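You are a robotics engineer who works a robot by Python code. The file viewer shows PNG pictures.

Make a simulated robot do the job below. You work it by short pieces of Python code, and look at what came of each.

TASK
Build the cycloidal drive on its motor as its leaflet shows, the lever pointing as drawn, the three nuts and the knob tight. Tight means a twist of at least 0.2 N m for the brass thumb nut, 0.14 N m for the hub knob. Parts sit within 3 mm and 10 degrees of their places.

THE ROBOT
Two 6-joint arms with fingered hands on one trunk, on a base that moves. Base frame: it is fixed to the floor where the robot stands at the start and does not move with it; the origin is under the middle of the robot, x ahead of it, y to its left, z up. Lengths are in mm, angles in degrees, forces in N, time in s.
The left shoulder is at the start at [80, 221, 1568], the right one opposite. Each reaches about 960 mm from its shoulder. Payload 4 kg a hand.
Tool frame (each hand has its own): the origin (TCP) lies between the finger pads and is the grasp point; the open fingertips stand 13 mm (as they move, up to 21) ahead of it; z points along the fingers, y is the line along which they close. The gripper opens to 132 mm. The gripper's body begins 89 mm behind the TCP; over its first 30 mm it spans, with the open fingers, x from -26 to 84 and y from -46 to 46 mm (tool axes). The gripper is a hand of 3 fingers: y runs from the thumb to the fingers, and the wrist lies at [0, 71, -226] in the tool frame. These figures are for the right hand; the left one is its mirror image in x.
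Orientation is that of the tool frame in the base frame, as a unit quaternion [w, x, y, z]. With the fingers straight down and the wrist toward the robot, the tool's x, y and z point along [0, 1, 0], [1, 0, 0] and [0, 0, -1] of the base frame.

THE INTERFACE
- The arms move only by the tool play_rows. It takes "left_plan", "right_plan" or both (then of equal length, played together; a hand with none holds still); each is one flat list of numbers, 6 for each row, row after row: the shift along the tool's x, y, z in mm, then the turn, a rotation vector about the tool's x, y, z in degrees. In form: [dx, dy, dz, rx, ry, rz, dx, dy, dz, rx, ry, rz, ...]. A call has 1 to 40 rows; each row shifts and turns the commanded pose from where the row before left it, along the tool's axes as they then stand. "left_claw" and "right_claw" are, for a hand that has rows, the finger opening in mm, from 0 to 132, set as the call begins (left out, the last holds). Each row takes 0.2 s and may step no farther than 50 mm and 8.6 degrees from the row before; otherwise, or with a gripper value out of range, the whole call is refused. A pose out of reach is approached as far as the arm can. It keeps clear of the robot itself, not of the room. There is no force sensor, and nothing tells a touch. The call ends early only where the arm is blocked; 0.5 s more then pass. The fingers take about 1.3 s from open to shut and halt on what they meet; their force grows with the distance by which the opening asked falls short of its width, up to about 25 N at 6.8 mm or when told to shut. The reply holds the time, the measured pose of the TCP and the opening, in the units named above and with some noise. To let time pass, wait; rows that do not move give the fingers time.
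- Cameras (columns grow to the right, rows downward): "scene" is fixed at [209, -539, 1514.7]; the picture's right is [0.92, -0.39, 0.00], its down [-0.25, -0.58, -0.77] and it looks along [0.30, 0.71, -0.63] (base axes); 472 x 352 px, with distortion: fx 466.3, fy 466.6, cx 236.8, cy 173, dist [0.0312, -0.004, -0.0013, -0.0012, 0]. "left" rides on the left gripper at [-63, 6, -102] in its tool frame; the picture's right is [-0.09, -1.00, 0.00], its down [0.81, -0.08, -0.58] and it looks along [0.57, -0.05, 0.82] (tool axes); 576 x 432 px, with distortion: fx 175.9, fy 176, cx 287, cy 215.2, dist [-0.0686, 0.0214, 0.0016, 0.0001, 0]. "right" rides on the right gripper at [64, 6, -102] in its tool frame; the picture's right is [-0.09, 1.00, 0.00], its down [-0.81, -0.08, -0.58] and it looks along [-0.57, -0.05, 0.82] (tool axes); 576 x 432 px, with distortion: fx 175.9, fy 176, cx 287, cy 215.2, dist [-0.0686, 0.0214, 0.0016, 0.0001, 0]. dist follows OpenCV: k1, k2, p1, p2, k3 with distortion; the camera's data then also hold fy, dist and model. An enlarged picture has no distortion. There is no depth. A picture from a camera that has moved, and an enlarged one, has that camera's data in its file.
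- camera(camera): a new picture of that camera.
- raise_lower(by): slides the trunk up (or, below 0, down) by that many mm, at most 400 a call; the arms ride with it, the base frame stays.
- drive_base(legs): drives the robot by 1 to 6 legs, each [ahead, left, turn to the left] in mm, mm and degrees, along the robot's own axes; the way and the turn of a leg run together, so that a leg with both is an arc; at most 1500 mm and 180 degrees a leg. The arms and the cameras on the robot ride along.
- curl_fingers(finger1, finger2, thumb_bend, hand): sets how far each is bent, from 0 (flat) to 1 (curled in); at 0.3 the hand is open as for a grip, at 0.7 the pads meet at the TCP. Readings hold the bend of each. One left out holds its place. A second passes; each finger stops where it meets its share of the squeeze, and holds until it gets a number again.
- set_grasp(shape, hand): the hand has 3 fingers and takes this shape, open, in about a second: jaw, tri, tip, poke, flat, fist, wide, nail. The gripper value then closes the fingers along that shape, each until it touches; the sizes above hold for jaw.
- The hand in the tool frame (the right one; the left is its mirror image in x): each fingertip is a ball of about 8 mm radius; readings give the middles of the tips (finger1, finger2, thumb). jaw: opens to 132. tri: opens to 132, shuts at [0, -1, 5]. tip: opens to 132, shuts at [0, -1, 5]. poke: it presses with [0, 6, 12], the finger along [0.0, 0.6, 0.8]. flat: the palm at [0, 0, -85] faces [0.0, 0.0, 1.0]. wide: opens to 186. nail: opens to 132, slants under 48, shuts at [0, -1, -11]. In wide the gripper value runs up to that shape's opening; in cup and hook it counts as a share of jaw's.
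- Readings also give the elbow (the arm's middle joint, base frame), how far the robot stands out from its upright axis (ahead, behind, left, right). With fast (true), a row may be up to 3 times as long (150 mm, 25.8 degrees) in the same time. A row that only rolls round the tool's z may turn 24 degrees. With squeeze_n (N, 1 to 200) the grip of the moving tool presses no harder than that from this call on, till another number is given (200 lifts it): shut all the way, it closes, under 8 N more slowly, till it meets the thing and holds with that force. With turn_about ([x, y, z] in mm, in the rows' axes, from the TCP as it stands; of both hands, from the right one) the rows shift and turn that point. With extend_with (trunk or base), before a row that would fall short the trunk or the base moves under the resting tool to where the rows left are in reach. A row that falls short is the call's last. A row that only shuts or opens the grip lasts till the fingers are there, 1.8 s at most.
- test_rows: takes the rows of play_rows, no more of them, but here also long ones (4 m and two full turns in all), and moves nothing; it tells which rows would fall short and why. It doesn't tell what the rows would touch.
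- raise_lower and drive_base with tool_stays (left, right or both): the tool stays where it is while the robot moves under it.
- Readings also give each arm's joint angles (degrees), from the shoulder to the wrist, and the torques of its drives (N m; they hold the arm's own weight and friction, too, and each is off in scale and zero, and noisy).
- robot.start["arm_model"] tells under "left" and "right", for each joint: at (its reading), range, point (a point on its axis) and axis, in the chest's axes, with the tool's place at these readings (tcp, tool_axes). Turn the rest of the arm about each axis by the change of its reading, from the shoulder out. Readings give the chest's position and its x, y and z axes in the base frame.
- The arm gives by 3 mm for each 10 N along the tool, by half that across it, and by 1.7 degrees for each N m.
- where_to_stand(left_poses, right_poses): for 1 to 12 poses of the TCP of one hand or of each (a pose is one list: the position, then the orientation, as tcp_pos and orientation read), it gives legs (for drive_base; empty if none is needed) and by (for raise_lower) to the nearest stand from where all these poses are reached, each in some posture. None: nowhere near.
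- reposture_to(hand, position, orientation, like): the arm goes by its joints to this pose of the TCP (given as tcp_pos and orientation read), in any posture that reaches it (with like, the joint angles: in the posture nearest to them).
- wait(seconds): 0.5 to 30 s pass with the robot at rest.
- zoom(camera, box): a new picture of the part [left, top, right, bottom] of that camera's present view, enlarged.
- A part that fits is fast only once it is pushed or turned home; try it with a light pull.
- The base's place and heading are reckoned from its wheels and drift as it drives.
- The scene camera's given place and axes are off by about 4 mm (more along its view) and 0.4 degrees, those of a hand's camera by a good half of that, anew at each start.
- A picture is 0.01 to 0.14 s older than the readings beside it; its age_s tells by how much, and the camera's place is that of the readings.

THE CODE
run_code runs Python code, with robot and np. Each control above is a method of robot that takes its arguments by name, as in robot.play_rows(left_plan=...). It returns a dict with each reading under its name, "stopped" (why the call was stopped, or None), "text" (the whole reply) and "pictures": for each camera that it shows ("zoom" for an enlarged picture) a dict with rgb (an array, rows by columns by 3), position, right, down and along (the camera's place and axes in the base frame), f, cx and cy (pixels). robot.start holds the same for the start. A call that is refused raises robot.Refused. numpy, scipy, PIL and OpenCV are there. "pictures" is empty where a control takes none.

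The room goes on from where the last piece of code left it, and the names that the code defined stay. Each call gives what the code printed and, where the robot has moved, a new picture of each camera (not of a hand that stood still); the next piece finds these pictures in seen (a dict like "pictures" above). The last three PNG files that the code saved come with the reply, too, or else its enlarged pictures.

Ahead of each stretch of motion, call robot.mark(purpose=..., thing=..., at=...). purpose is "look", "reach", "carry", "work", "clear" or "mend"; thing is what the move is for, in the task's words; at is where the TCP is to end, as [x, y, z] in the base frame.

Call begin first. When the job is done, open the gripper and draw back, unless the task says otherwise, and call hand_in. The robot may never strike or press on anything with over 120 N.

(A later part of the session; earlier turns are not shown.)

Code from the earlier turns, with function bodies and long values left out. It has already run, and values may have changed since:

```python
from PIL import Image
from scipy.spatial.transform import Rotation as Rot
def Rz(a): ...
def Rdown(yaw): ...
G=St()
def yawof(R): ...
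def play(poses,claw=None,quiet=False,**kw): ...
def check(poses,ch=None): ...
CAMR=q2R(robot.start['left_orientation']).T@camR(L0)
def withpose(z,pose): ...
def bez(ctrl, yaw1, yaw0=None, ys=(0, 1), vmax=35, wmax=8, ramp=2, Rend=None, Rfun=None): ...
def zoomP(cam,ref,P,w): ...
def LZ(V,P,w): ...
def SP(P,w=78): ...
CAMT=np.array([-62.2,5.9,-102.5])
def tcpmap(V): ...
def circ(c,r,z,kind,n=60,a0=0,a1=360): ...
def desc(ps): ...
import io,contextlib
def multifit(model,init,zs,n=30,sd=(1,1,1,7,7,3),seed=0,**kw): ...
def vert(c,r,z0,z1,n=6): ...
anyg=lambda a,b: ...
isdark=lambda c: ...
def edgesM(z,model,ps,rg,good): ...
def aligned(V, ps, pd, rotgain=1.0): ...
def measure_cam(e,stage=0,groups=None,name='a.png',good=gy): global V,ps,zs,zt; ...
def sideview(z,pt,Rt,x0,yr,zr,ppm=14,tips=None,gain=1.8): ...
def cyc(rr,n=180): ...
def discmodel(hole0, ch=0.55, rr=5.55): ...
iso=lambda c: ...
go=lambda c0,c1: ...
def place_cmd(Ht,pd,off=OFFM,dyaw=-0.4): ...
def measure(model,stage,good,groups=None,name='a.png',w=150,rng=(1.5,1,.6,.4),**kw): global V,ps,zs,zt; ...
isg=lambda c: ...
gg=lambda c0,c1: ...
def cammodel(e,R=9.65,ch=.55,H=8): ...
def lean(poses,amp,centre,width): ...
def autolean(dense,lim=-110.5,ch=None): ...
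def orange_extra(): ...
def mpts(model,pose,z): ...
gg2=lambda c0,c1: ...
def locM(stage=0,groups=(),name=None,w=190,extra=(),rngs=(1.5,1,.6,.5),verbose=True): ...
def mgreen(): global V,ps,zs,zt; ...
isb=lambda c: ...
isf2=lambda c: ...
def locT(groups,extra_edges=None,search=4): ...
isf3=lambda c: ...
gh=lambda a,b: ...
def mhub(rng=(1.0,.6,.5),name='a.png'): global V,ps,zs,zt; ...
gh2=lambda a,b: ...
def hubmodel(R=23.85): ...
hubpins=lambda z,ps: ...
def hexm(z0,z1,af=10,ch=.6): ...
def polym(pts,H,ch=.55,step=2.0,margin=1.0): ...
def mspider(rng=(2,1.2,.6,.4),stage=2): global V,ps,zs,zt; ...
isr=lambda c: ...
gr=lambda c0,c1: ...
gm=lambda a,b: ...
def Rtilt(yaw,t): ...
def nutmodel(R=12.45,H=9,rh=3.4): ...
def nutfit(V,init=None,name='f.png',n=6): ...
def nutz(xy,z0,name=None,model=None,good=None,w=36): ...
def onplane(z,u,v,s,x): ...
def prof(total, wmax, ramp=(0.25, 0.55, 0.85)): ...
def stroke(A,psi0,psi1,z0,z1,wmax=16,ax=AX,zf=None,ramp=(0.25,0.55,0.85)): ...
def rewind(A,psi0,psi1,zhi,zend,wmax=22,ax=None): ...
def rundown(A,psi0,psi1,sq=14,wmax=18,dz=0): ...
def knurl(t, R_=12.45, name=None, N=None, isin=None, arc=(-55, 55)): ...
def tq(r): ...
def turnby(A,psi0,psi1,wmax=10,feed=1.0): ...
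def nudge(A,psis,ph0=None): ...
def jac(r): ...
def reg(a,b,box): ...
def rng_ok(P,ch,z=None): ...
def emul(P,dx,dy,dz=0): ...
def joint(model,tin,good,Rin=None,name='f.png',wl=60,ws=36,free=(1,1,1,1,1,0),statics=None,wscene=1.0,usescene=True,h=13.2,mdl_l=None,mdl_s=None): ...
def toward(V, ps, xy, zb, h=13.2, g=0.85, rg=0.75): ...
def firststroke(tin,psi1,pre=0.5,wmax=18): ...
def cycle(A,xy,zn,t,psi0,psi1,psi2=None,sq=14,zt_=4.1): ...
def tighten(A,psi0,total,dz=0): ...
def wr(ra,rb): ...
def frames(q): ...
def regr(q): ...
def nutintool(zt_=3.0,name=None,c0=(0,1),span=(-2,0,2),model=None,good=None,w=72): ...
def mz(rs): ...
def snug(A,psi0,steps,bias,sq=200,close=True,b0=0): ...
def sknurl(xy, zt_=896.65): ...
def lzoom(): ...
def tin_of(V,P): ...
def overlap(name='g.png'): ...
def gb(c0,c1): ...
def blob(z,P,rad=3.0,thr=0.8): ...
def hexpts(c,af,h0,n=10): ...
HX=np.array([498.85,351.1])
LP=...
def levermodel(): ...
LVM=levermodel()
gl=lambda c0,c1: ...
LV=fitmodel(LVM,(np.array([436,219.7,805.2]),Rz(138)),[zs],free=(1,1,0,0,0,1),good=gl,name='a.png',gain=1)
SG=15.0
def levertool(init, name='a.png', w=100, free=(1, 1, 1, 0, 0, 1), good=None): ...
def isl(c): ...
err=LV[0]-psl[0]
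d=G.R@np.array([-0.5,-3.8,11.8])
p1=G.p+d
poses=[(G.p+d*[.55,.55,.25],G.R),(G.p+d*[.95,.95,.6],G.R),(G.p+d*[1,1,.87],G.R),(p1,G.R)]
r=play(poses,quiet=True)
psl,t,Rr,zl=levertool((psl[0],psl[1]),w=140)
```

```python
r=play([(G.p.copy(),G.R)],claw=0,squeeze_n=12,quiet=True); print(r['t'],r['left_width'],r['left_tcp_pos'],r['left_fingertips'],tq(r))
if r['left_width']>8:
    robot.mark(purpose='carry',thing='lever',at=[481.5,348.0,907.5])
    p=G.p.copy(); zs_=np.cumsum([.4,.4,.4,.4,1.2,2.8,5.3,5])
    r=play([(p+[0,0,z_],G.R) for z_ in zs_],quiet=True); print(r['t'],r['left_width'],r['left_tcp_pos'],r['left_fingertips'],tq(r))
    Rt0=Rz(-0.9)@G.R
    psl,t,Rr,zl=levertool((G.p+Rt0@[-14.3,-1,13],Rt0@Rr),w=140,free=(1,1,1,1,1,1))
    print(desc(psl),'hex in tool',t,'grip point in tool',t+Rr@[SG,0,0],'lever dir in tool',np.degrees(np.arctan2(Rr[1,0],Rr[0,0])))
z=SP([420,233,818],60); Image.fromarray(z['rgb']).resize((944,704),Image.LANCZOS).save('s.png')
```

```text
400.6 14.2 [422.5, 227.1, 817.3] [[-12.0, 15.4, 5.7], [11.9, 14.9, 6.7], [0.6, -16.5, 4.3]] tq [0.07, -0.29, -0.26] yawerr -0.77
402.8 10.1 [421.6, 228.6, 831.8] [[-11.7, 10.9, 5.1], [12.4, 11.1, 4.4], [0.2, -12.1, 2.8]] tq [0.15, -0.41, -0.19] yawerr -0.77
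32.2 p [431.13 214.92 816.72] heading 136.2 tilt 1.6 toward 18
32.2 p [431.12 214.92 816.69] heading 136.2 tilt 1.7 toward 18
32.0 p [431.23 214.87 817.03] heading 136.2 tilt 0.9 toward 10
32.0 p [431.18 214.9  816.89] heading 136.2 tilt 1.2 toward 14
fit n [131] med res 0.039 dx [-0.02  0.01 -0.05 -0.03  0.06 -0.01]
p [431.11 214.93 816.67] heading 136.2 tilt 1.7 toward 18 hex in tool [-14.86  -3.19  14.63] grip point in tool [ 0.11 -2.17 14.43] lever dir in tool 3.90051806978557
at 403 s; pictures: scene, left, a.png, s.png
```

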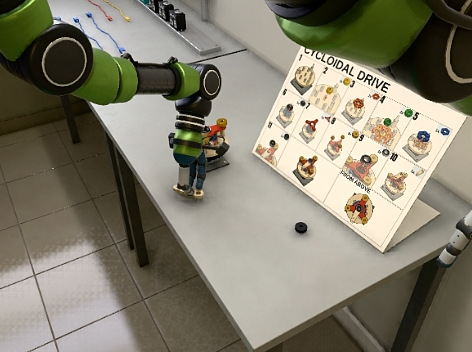

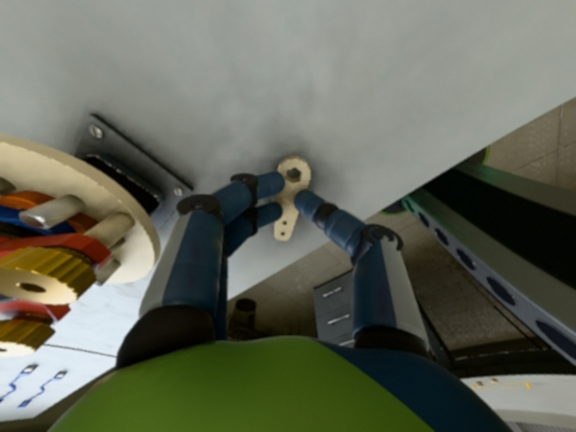

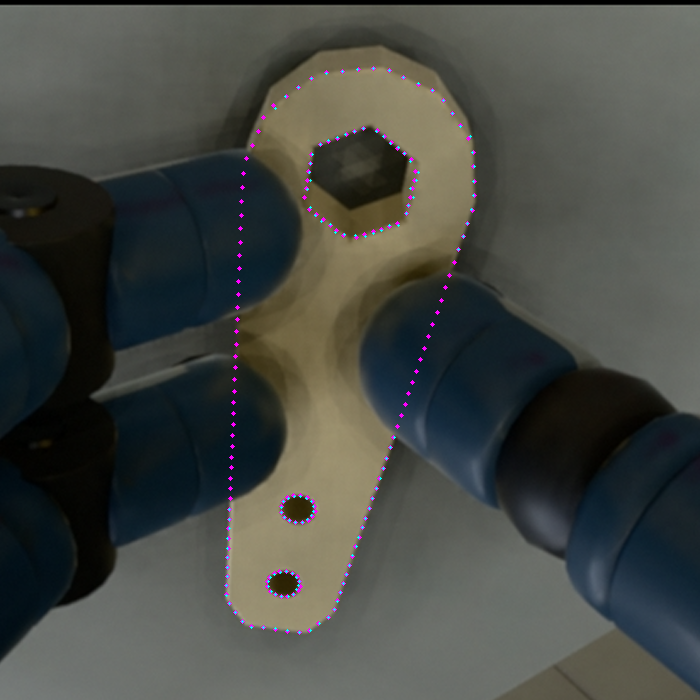

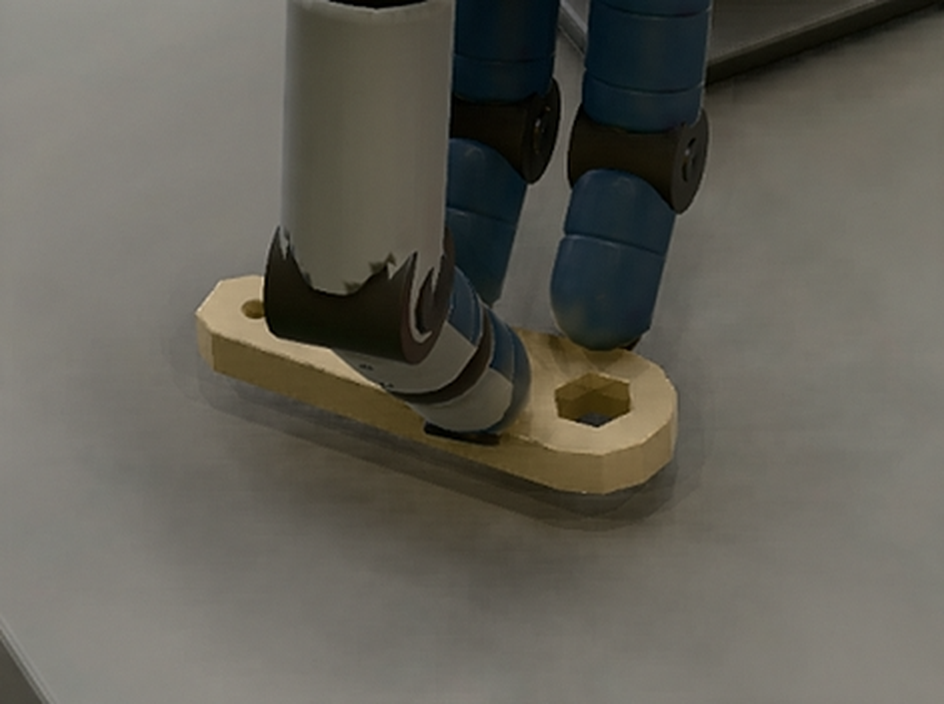

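```python
z=SP([420,222,817],24); Image.fromarray(np.clip(z['rgb']*1.7,0,255).astype(np.uint8)).resize((1180,880),Image.LANCZOS).save('s.png')
zs=SP([420,233,818],60)
ps2=multifit(LVM,(psl[0]+[3.5,2.5,.7],psl[1]),[zs],n=12,sd=(1,1,.3,1,1,1),free=(1,1,0,1,1,1),good=gl,name='a.png',gain=1.4); print(desc(ps2))
for L in G.log:
    r_=L['r']
    if r_['left_width']<22 and r_['t']<150: print(r_['t'],r_['left_width'],r_['left_fingertips'],L['p'].round(0))
```

```text
24.7 p [432.89 217.12 817.34] heading 136.1 tilt 1.8 toward 30
24.7 p [432.96 217.39 817.1 ] heading 136.2 tilt 1.8 toward 29
24.7 p [432.96 217.39 817.11] heading 136.2 tilt 1.8 toward 29
24.7 p [432.86 217.07 817.39] heading 136.1 tilt 1.8 toward 32
fit n [102] med res 0.059 dx [-0.01  0.01  0.   -0.08  0.06 -0.01]
p [432.87 217.13 817.34] heading 136.1 tilt 1.9 toward 31
12.1 11.7 [[-11.9, 13.8, 4.8], [11.8, 13.0, 5.4], [-0.1, -15.3, 3.8]] [614. -17. 815.]
13.3 8.9 [[-12.5, 8.1, 3.9], [12.4, 8.9, 3.8], [-0.4, -9.1, 1.0]] [614. -17. 839.]
17.0 8.9 [[-12.5, 8.1, 3.9], [12.4, 8.9, 3.8], [-0.4, -9.1, 1.0]] [500. 349. 896.]
17.8 8.9 [[-12.5, 8.1, 3.9], [12.4, 8.9, 3.8], [-0.4, -9.1, 1.0]] [497. 349. 892.]
19.1 8.8 [[-12.5, 8.1, 3.9], [12.4, 8.9, 3.8], [-0.4, -9.1, 1.0]] [497. 349. 885.]
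19.8 8.8 [[-12.5, 8.1, 3.9], [12.4, 8.9, 3.8], [-0.4, -9.1, 1.0]] [497. 349. 881.]
20.7 18.6 [[-11.6, 17.9, 5.1], [12.2, 17.9, 6.0], [-0.1, -20.0, 4.1]] [497. 349. 881.]
21.8 19.6 [[-11.6, 17.9, 5.1], [12.2, 17.9, 6.0], [-0.1, -20.0, 4.1]] [497. 349. 921.]
47.1 8.9 [[-12.2, 8.4, 4.5], [12.2, 8.8, 3.7], [-0.2, -8.6, 2.0]] [621. -75. 817.]
49.0 8.7 [[-12.2, 7.7, 4.0], [12.0, 8.3, 4.3], [-0.2, -8.6, 2.0]] [621. -75. 837.]
53.4 8.7 [[-12.2, 7.7, 4.0], [12.0, 8.3, 4.3], [-0.2, -8.6, 2.0]] [500. 353. 895.]
54.6 8.7 [[-12.2, 7.7, 4.0], [12.0, 8.3, 4.3], [-0.2, -8.6, 2.0]] [499. 354. 890.]
55.6 8.7 [[-12.2, 7.7, 4.0], [12.0, 8.3, 4.3], [-0.2, -8.6, 2.0]] [497. 352. 892.]
57.3 8.7 [[-12.2, 7.7, 4.0], [12.0, 8.3, 4.3], [0.2, -10.3, 1.9]] [497. 353. 888.]
58.1 8.7 [[-12.2, 7.7, 4.0], [12.0, 8.3, 4.3], [0.2, -10.3, 1.9]] [496. 353. 884.]
59.0 15.7 [[-11.8, 16.4, 4.3], [11.7, 16.2, 4.7], [0.2, -17.2, 4.3]] [496. 353. 884.]
115.9 19.0 [[-12.0, 16.6, 4.9], [12.4, 16.7, 5.1], [-0.5, -18.4, 3.7]] [490. 252. 815.]
119.3 19.5 [[-12.0, 16.6, 4.9], [12.4, 16.7, 5.1], [0.2, -16.3, 3.1]] [545. 358. 918.]
120.5 19.5 [[-12.0, 16.6, 4.9], [12.4, 16.7, 5.1], [0.2, -16.3, 3.1]] [547. 359. 913.]
121.5 19.5 [[-12.0, 16.6, 4.9], [12.4, 16.7, 5.1], [0.2, -16.3, 3.1]] [546. 358. 910.]
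122.2 19.5 [[-12.0, 16.6, 4.9], [12.4, 16.7, 5.1], [0.2, -16.3, 3.1]] [546. 357. 908.]
123.1 19.4 [[-12.0, 16.6, 4.9], [12.4, 16.7, 5.1], [0.2, -16.3, 3.1]] [546. 357. 906.]
123.9 18.7 [[-11.6, 15.2, 4.6], [11.8, 15.5, 5.8], [-0.1, -17.7, 3.7]] [546. 357. 905.]
127.1 18.8 [[-11.6, 15.2, 4.6], [11.4, 14.6, 3.6], [-0.1, -17.7, 3.7]] [543. 357. 904.]
130.0 18.3 [[-11.6, 15.2, 4.6], [11.4, 14.6, 3.6], [-0.1, -17.7, 3.7]] [545. 358. 904.]
141.0 19.7 [[-12.0, 17.4, 5.3], [11.3, 14.7, 3.6], [-0.3, -15.8, 2.7]] [545. 358. 905.]
at 403 s; pictures: s.png, a.png
```

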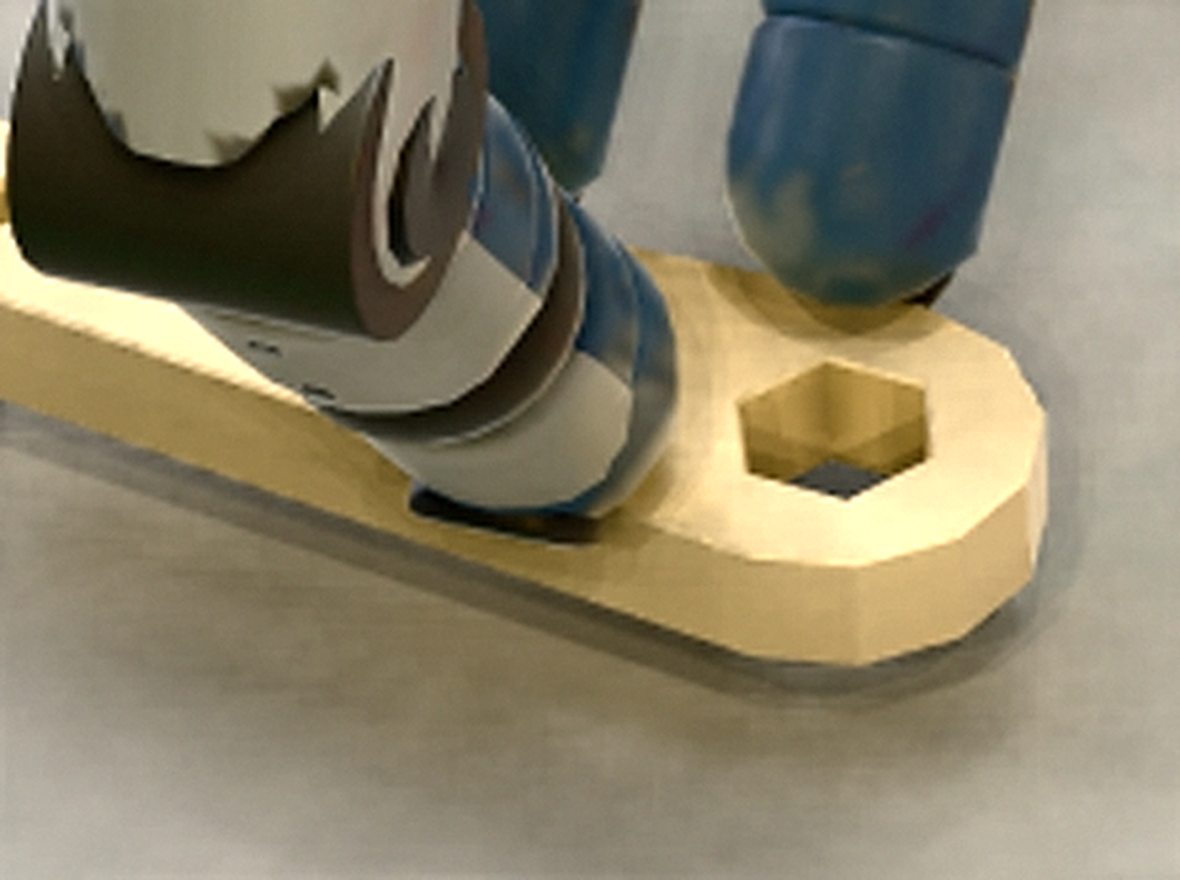

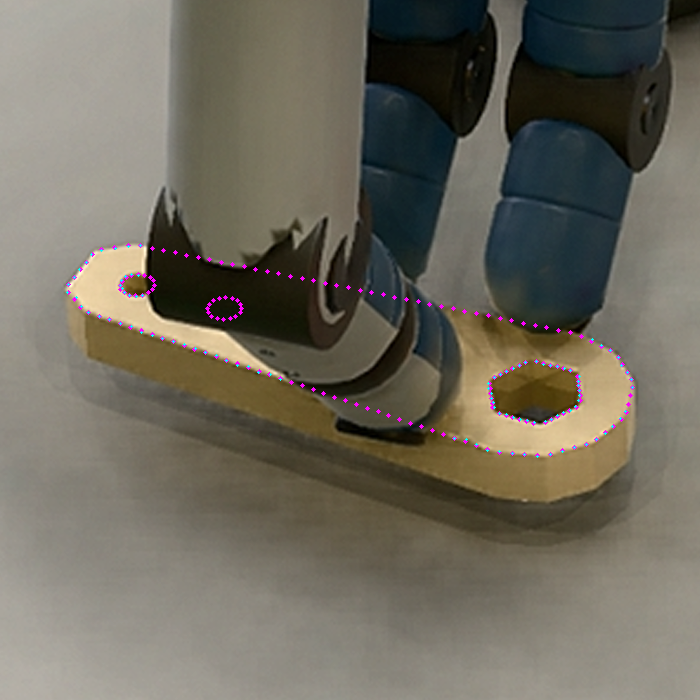

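```python
TL=t.copy(); RLT=Rr.copy()
Rgoal=Rz(187.8)                       # lever level
Rtool=Rgoal@RLT.T
# take only 70 % of the measured tilt
psi=yawof(Rtool); tv=Rot.from_matrix(Rdown(psi).T@Rtool).as_rotvec(); Rtool=Rdown(psi)@Rot.from_rotvec(tv*0.7).as_matrix()
ptm=np.r_[HX,916.6]-Rtool@TL
Rc=Rz(0.9)@Rtool; pc=ptm-[2.6,1.6,0.4]
print(pc,yawof(Rc),np.degrees(tv))
poses=bez([[420,228,905],[424,246,962],[pc[0]-8,pc[1]-18,950],pc],yawof(Rc),ys=(0.12,0.95),vmax=16,wmax=5,ramp=3,Rend=Rc)
ok=check(poses)
# clearance of the lever's underside to the near nut
mn=99
for p,R in poses:
    Pw=(p+[2.6,2,0])+(TL+np.array([[x,y,-8] for x,y in LP])@RLT.T)@R.T
    d=np.linalg.norm(Pw[:,:2]-[481.67,307.67],axis=1)-12.7; h=Pw[:,2]-896.6
    mn=min(mn,np.maximum(d,h).min())
print('clear',mn); print(np.array([np.r_[p,yawof(R)] for p,R in poses]).round(0))
```

```text
[480.95 349.33 930.72] 102.59909882484058 [-1.41 -0.87  0.01]
19 rows; q min [  27.    8.    0.   55.   15. -117.   23.] max [  41.   19.    0.   77.   35. -100.   63.] jump 4.0
clear 17.69410122078216
[[422. 227. 835.  51.]
 [422. 227. 843.  51.]
 [421. 228. 854.  51.]
 [422. 230. 869.  51.]
 [423. 233. 884.  52.]
 [424. 237. 898.  55.]
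 [427. 244. 911.  59.]
 [431. 252. 921.  64.]
 [434. 259. 929.  68.]
 [438. 267. 934.  73.]
 [443. 276. 938.  78.]
 [447. 285. 942.  83.]
 [453. 295. 943.  87.]
 [458. 306. 944.  92.]
 [465. 318. 943.  97.]
 [472. 331. 940. 101.]
 [477. 341. 937. 102.]
 [480. 347. 933. 103.]
 [481. 349. 931. 103.]]
at 403 s; pictures: none, as the robot has not moved
```

```python
poses=bez([[420,228,900],[422,246,958],[pc[0]-8,pc[1]-18,948],pc],yawof(Rc),ys=(0.0,0.62),vmax=16,wmax=5,ramp=3,Rend=Rc)
ok=check(poses)
mn=99
for p,R in poses:
    Pw=(p+[2.6,2,0])+(TL+np.array([[x,y,-8] for x,y in LP])@RLT.T)@R.T
    d=np.linalg.norm(Pw[:,:2]-[481.67,307.67],axis=1)-12.7; h=Pw[:,2]-896.6
    mn=min(mn,np.maximum(d,h).min())
print('clear',mn)
if ok and mn>10:
    r=play(poses,quiet=True); print(r['t'],r['left_width'],r['left_fingertips'],tq(r))
    V,ps=joint(LVM,TL,gl,Rin=Rz(-0.9)@G.R@RLT,wl=140,ws=60,h=8,free=(1,1,1,1,1,1))
```

```text
20 rows; q min [  27.    5.    0.   55.   15. -111.   23.] max [  41.   19.    0.   81.   36. -100.   68.] jump 5.0
clear 16.750755633791186
407.2 10.5 [[-11.7, 10.9, 5.1], [12.2, 11.5, 4.3], [0.2, -12.1, 2.8]] tq [0.4, -0.14, -0.32] yawerr -0.77
n [100, 19, 28, 38, 100] [68, 109] med 0.088 | tcp [483.49 352.97 931.62] tcp-cmd [2.53 3.64 0.89] rot [-0.02 -0.14 -0.94]
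   p [499.09 353.2  917.48] heading -172.1 tilt 0.5 toward 92 | bottom [499.1  353.14 909.48] | in tool [-15.15  -3.16  14.28]
at 407 s; pictures: scene, left, f.png
```

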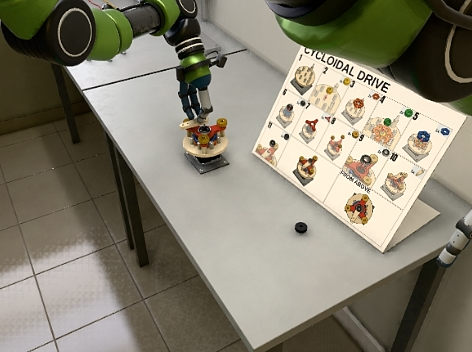

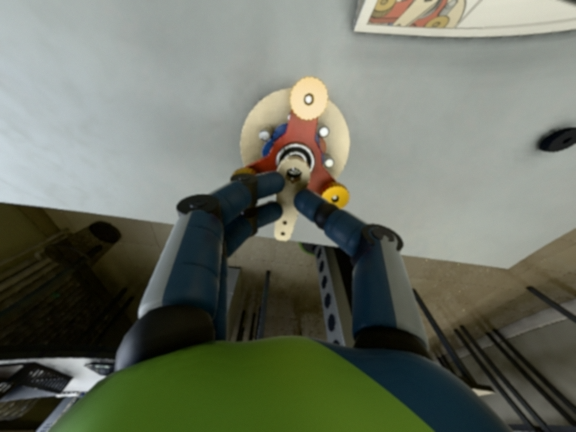

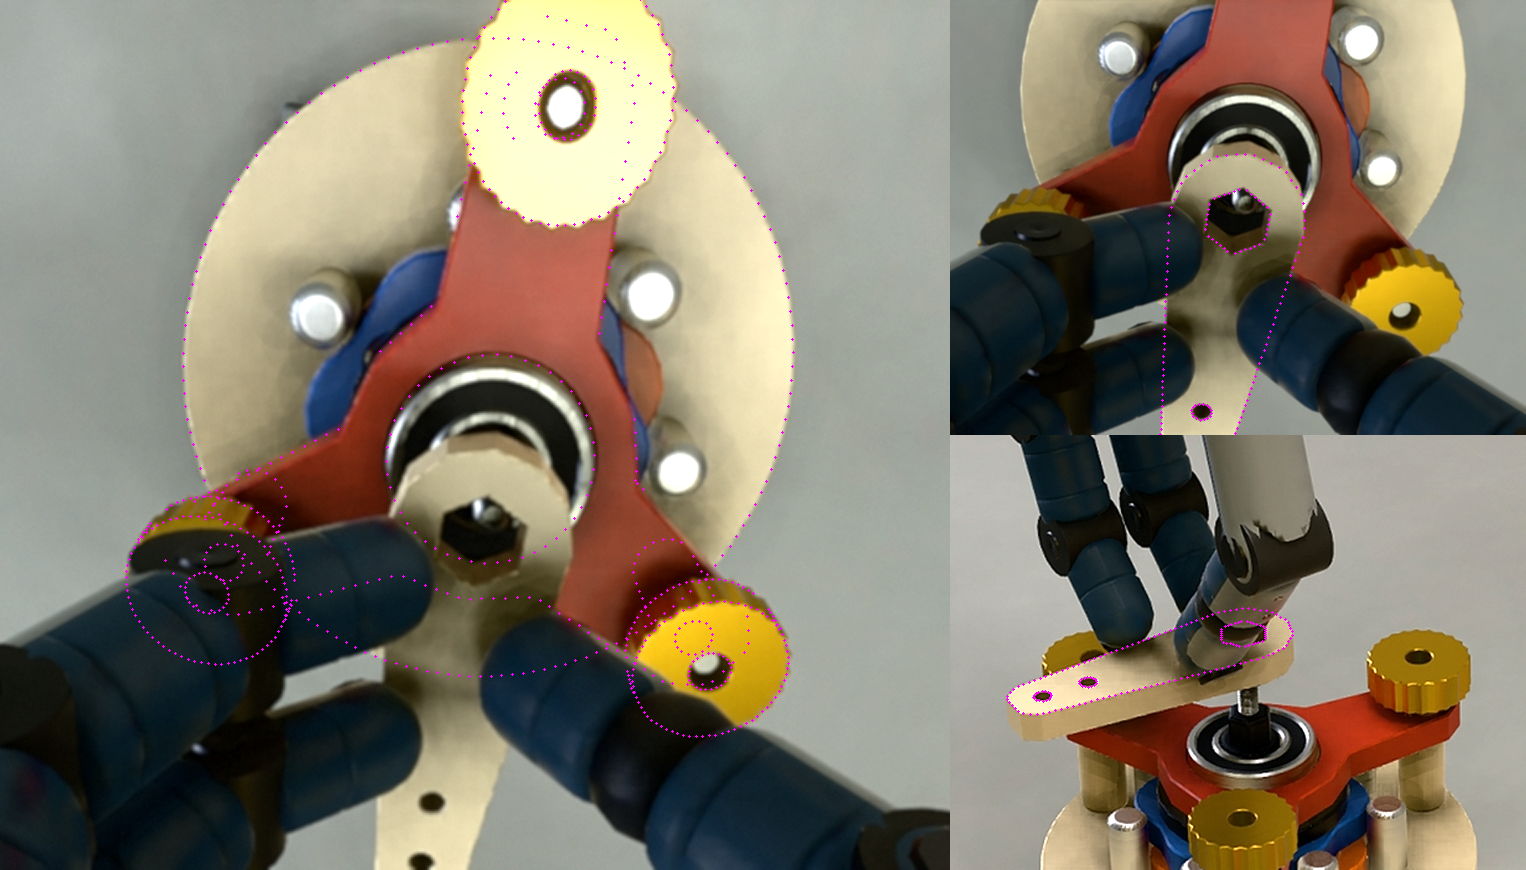

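```python
TL=tin_of(V,ps[0]); RLT=tcpmap(V)[1].T@ps[1]
p1,R1=toward(V,ps,HX,899.0,h=8,g=0.85,rg=0.5); d=p1-G.p; print(d)
poses=[(G.p+d*[a,a,b],R1) for a,b in ((.6,.12),(1,.33),(1,.6),(1,.84),(1,1))]
r=play(poses,quiet=True); print(r['t'],r['left_width'],tq(r))
V,ps=joint(LVM,TL,gl,Rin=Rz(-0.9)@G.R@RLT,wl=140,ws=60,h=8,free=(1,1,1,1,1,1))
def studtop(V,z0=905.3):
    zl=LZ(V,[498.9,351.1,z0],26)
    with contextlib.redirect_stdout(io.StringIO()):
        p=multifit([circ((0,0),1.5,0,'all',24),vert((0,0),2.45,-4,-1.8,4)],(np.r_[HX,z0],np.eye(3)),[zl],n=12,sd=(.5,.5,0,0,0,0),free=(1,1,0,0,0,0),good=anyg,name='a.png',gain=1.3)
    print('stud top',p[0]); return p[0]
st=studtop(V)
```

```text
[ -0.21  -1.82 -10.48]
408.4 10.5 tq [0.4, -0.12, -0.24] yawerr -0.77
n [87, 14, 28, 33, 75] [69, 107] med 0.078 | tcp [481.97 350.65 920.39] tcp-cmd [1.22 3.13 0.15] rot [ 0.21 -0.37 -0.93]
   p [497.61 351.09 906.24] heading -172.0 tilt 0.2 toward 164 | bottom [497.63 351.09 898.24] | in tool [-15.14  -3.06  14.36]
stud top [498.52 350.93 905.3 ]
at 408 s; pictures: scene, left, f.png, a.png
```

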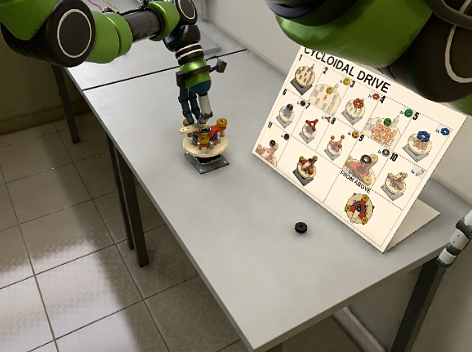

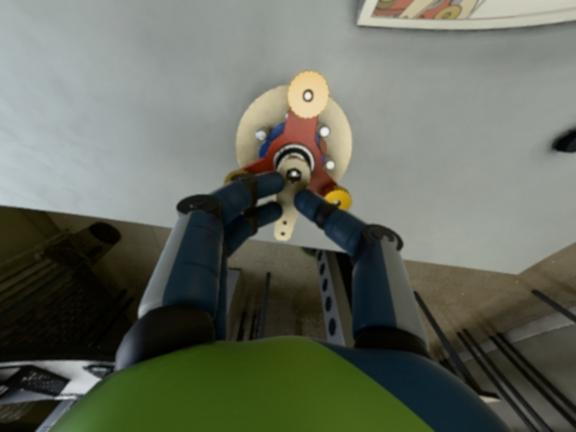

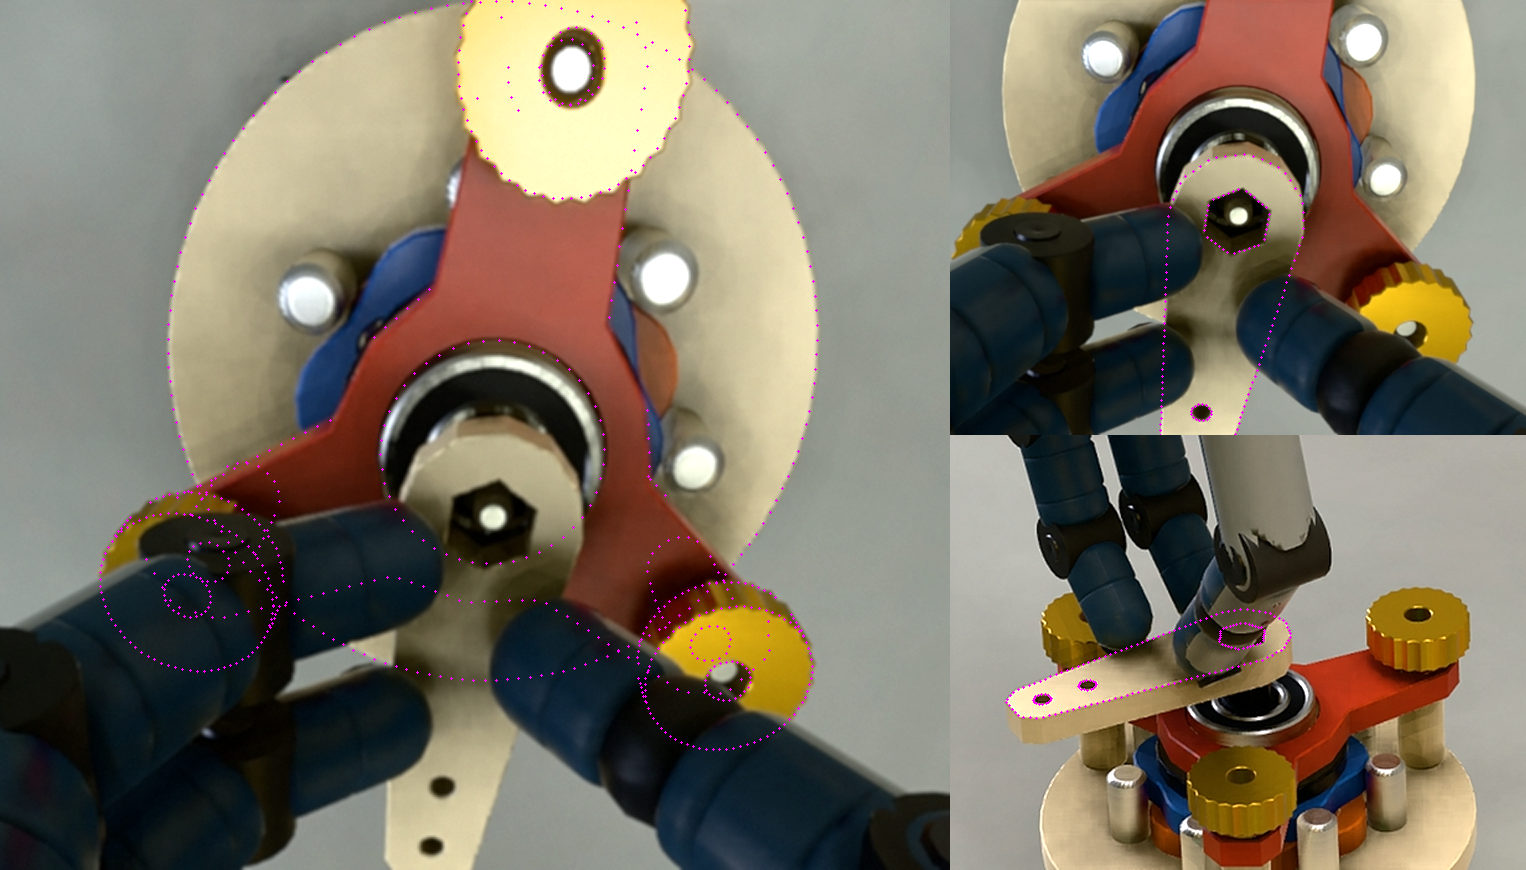

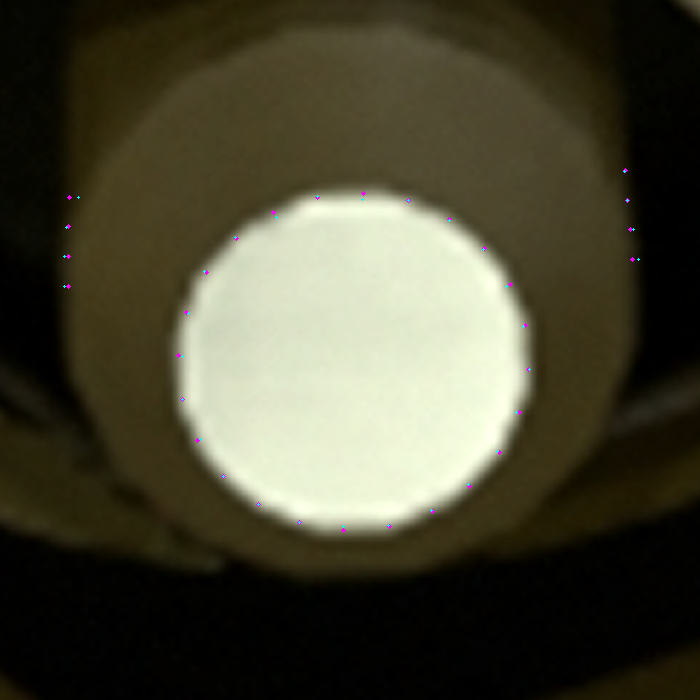

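```python
p1,R1=toward(V,ps,[498.6,351.0],894.8,h=8,g=0.8,rg=0.0); d=p1-G.p; print(d)
poses=[(G.p+d*[a,a,b],R1) for a,b in ((.7,.0),(1,.1),(1,.3),(1,.55),(1,.8),(1,1))]
r=play(poses,quiet=True); print(r['t'],r['left_width'],tq(r))
V,ps=joint(LVM,TL,gl,Rin=Rz(-0.9)@G.R@RLT,wl=140,ws=60,h=8,free=(1,1,1,1,1,1))
st=studtop(V)
```

```text
[ 0.77 -0.07 -3.44]
409.7 10.6 tq [0.25, -0.01, -0.28] yawerr -0.77
n [95, 17, 33, 25, 61] [69, 105] med 0.077 | tcp [484.79 350.15 918.42] tcp-cmd [3.27 2.71 1.62] rot [ 0.24 -0.39 -0.9 ]
   p [500.35 350.52 904.2 ] heading -172.0 tilt 0.4 toward 166 | bottom [500.41 350.51 896.2 ] | in tool [-15.04  -3.13  14.44]
stud top [498.54 351.01 905.3 ]
at 410 s; pictures: scene, f.png, a.png
```

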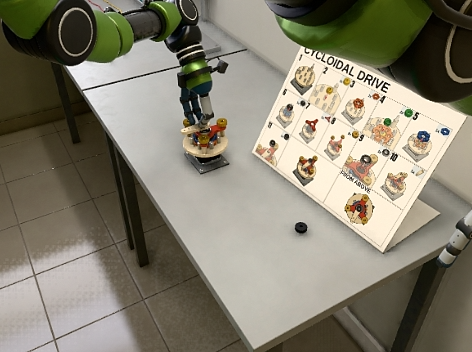

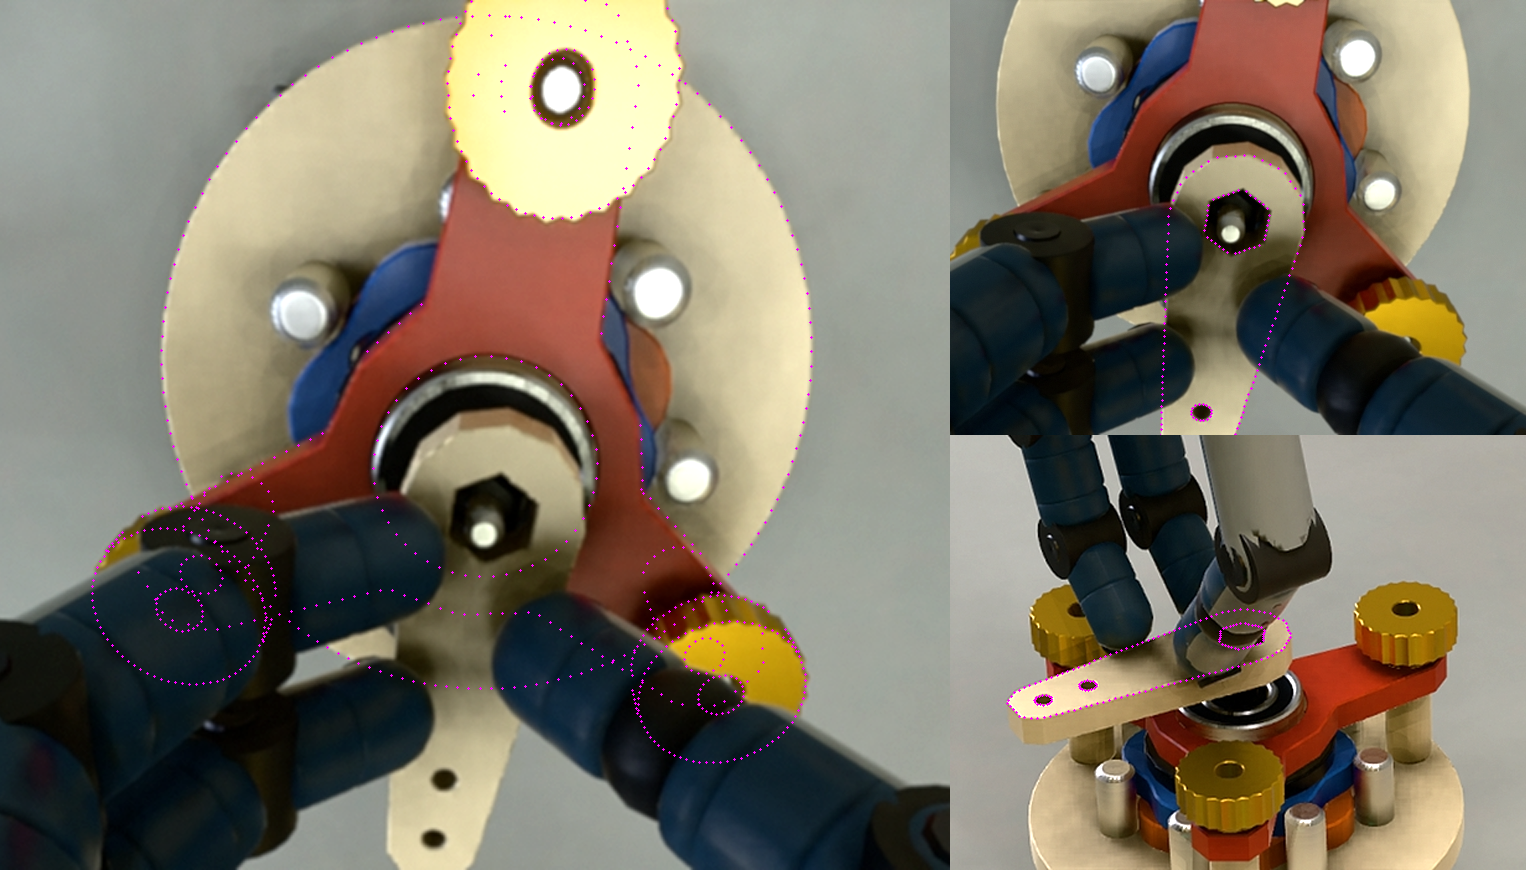

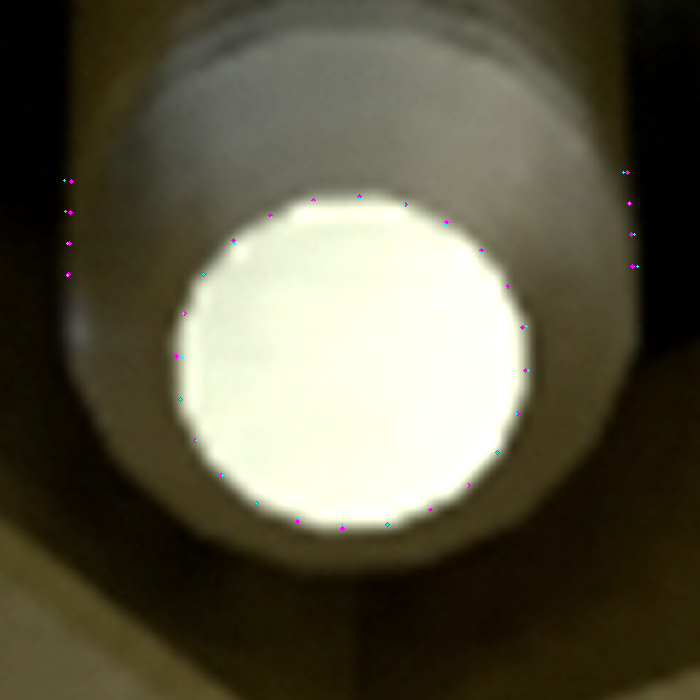

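```python
d=np.array([-1.3,0.35,0.1])
poses=[(G.p+d*a,G.R) for a in (.5,1)]
r=play(poses,quiet=True); print(r['t'],r['left_width'],tq(r))
V,ps=joint(LVM,TL,gl,Rin=Rz(-0.9)@G.R@RLT,wl=140,ws=60,h=8,free=(1,1,1,1,1,1))
st=studtop(V)
```

```text
410.7 10.9 tq [0.34, -0.1, -0.27] yawerr -0.77
n [91, 12, 33, 24, 70] [68, 107] med 0.083 | tcp [483.07 349.84 917.01] tcp-cmd [2.85 2.04 0.11] rot [ 0.19 -0.3  -0.91]
   p [499.02 350.32 902.98] heading -171.3 tilt 0.2 toward -98 | bottom [499.02 350.35 894.98] | in tool [-15.47  -3.08  14.24]
stud top [498.89 350.54 905.3 ]
at 411 s; pictures: scene, f.png, a.png
```

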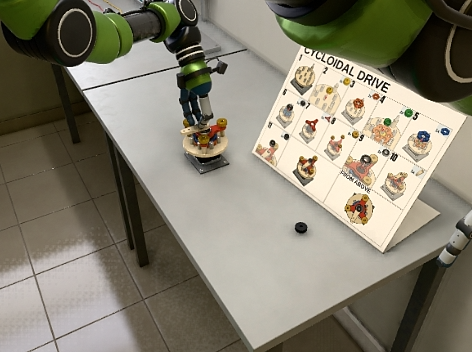

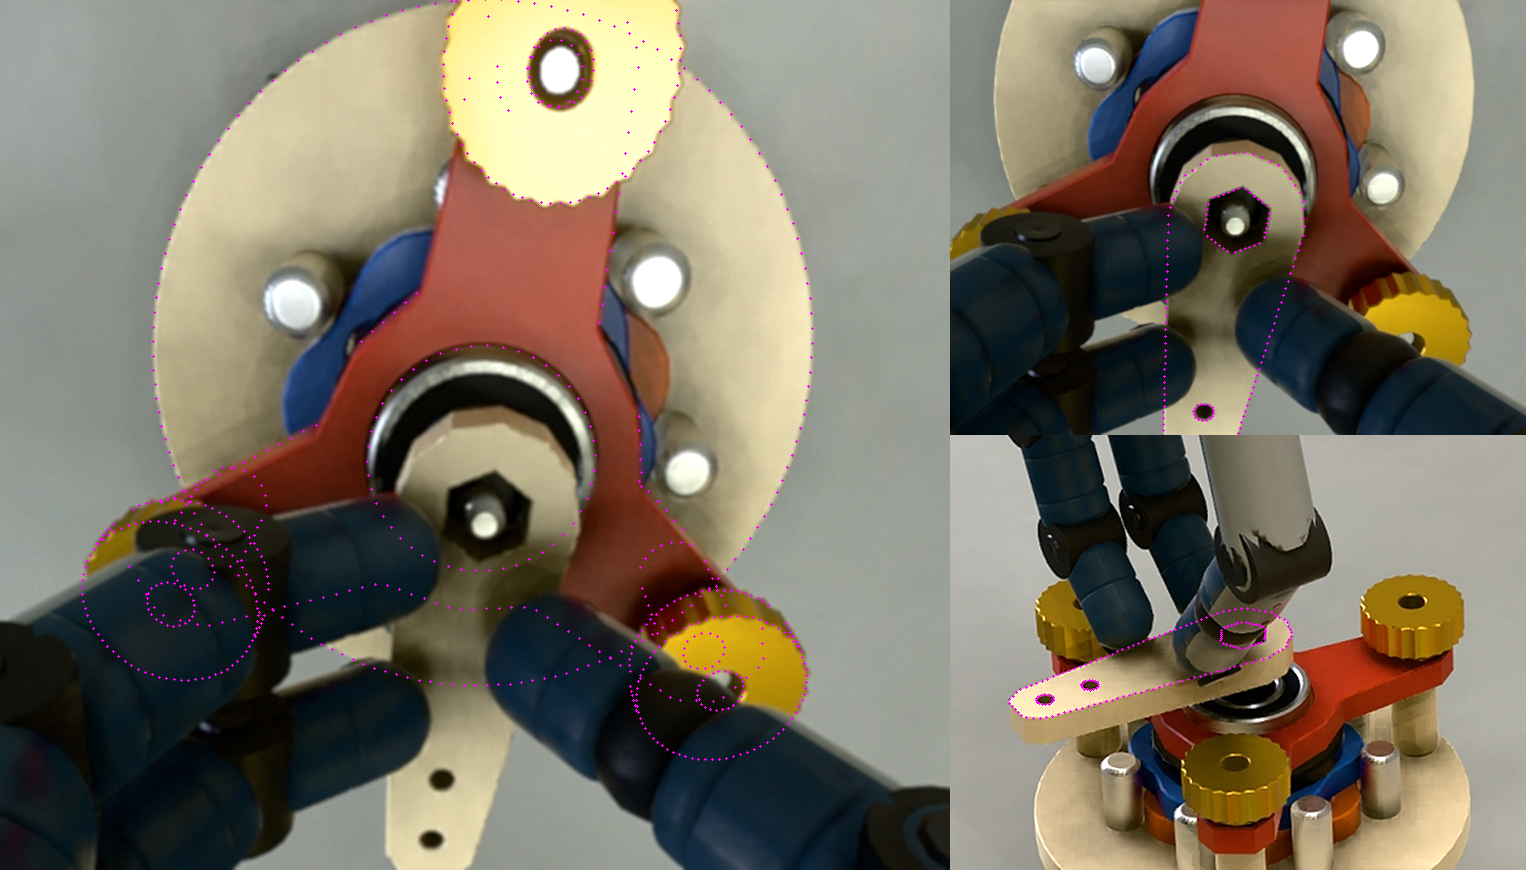

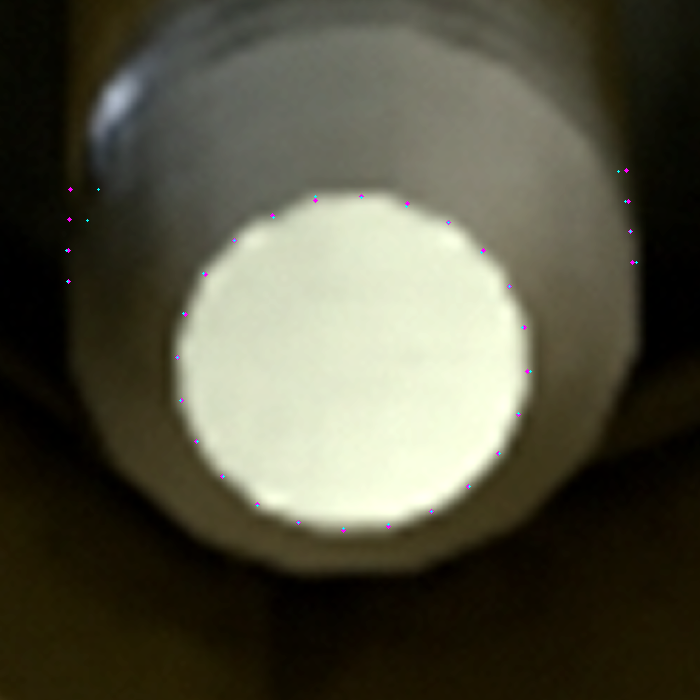

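```python
d=np.array([0.15,0.45,-6.9])
poses=[(G.p+d*[a,a,b],G.R) for a,b in ((.7,.08),(1,.24),(1,.44),(1,.64),(1,.82),(1,.94),(1,1))]
r=play(poses,quiet=True); print(r['t'],r['left_width'],tq(r))
V,ps=joint(LVM,TL,gl,Rin=Rz(-0.9)@G.R@RLT,wl=140,ws=60,h=8,free=(1,1,1,1,1,1))
st=studtop(V)
z=SP([490,351,890],34); Image.fromarray(z['rgb']).resize((1180,880),Image.LANCZOS).save('s.png')
```

```text
412.3 10.9 tq [0.3, 0.13, -0.27] yawerr -0.89
n [89, 19, 33, 10, 57] [67, 107] med 0.068 | tcp [483.32 351.41 910.18] tcp-cmd [2.94 3.17 0.18] rot [ 0.18 -0.34 -0.99]
   p [499.23 351.84 896.01] heading -171.4 tilt 0.5 toward -121 | bottom [499.27 351.9  888.01] | in tool [-15.42  -3.11  14.38]
stud top [499.01 351.45 905.3 ]
at 412 s; pictures: scene, left, f.png, a.png, s.png
```

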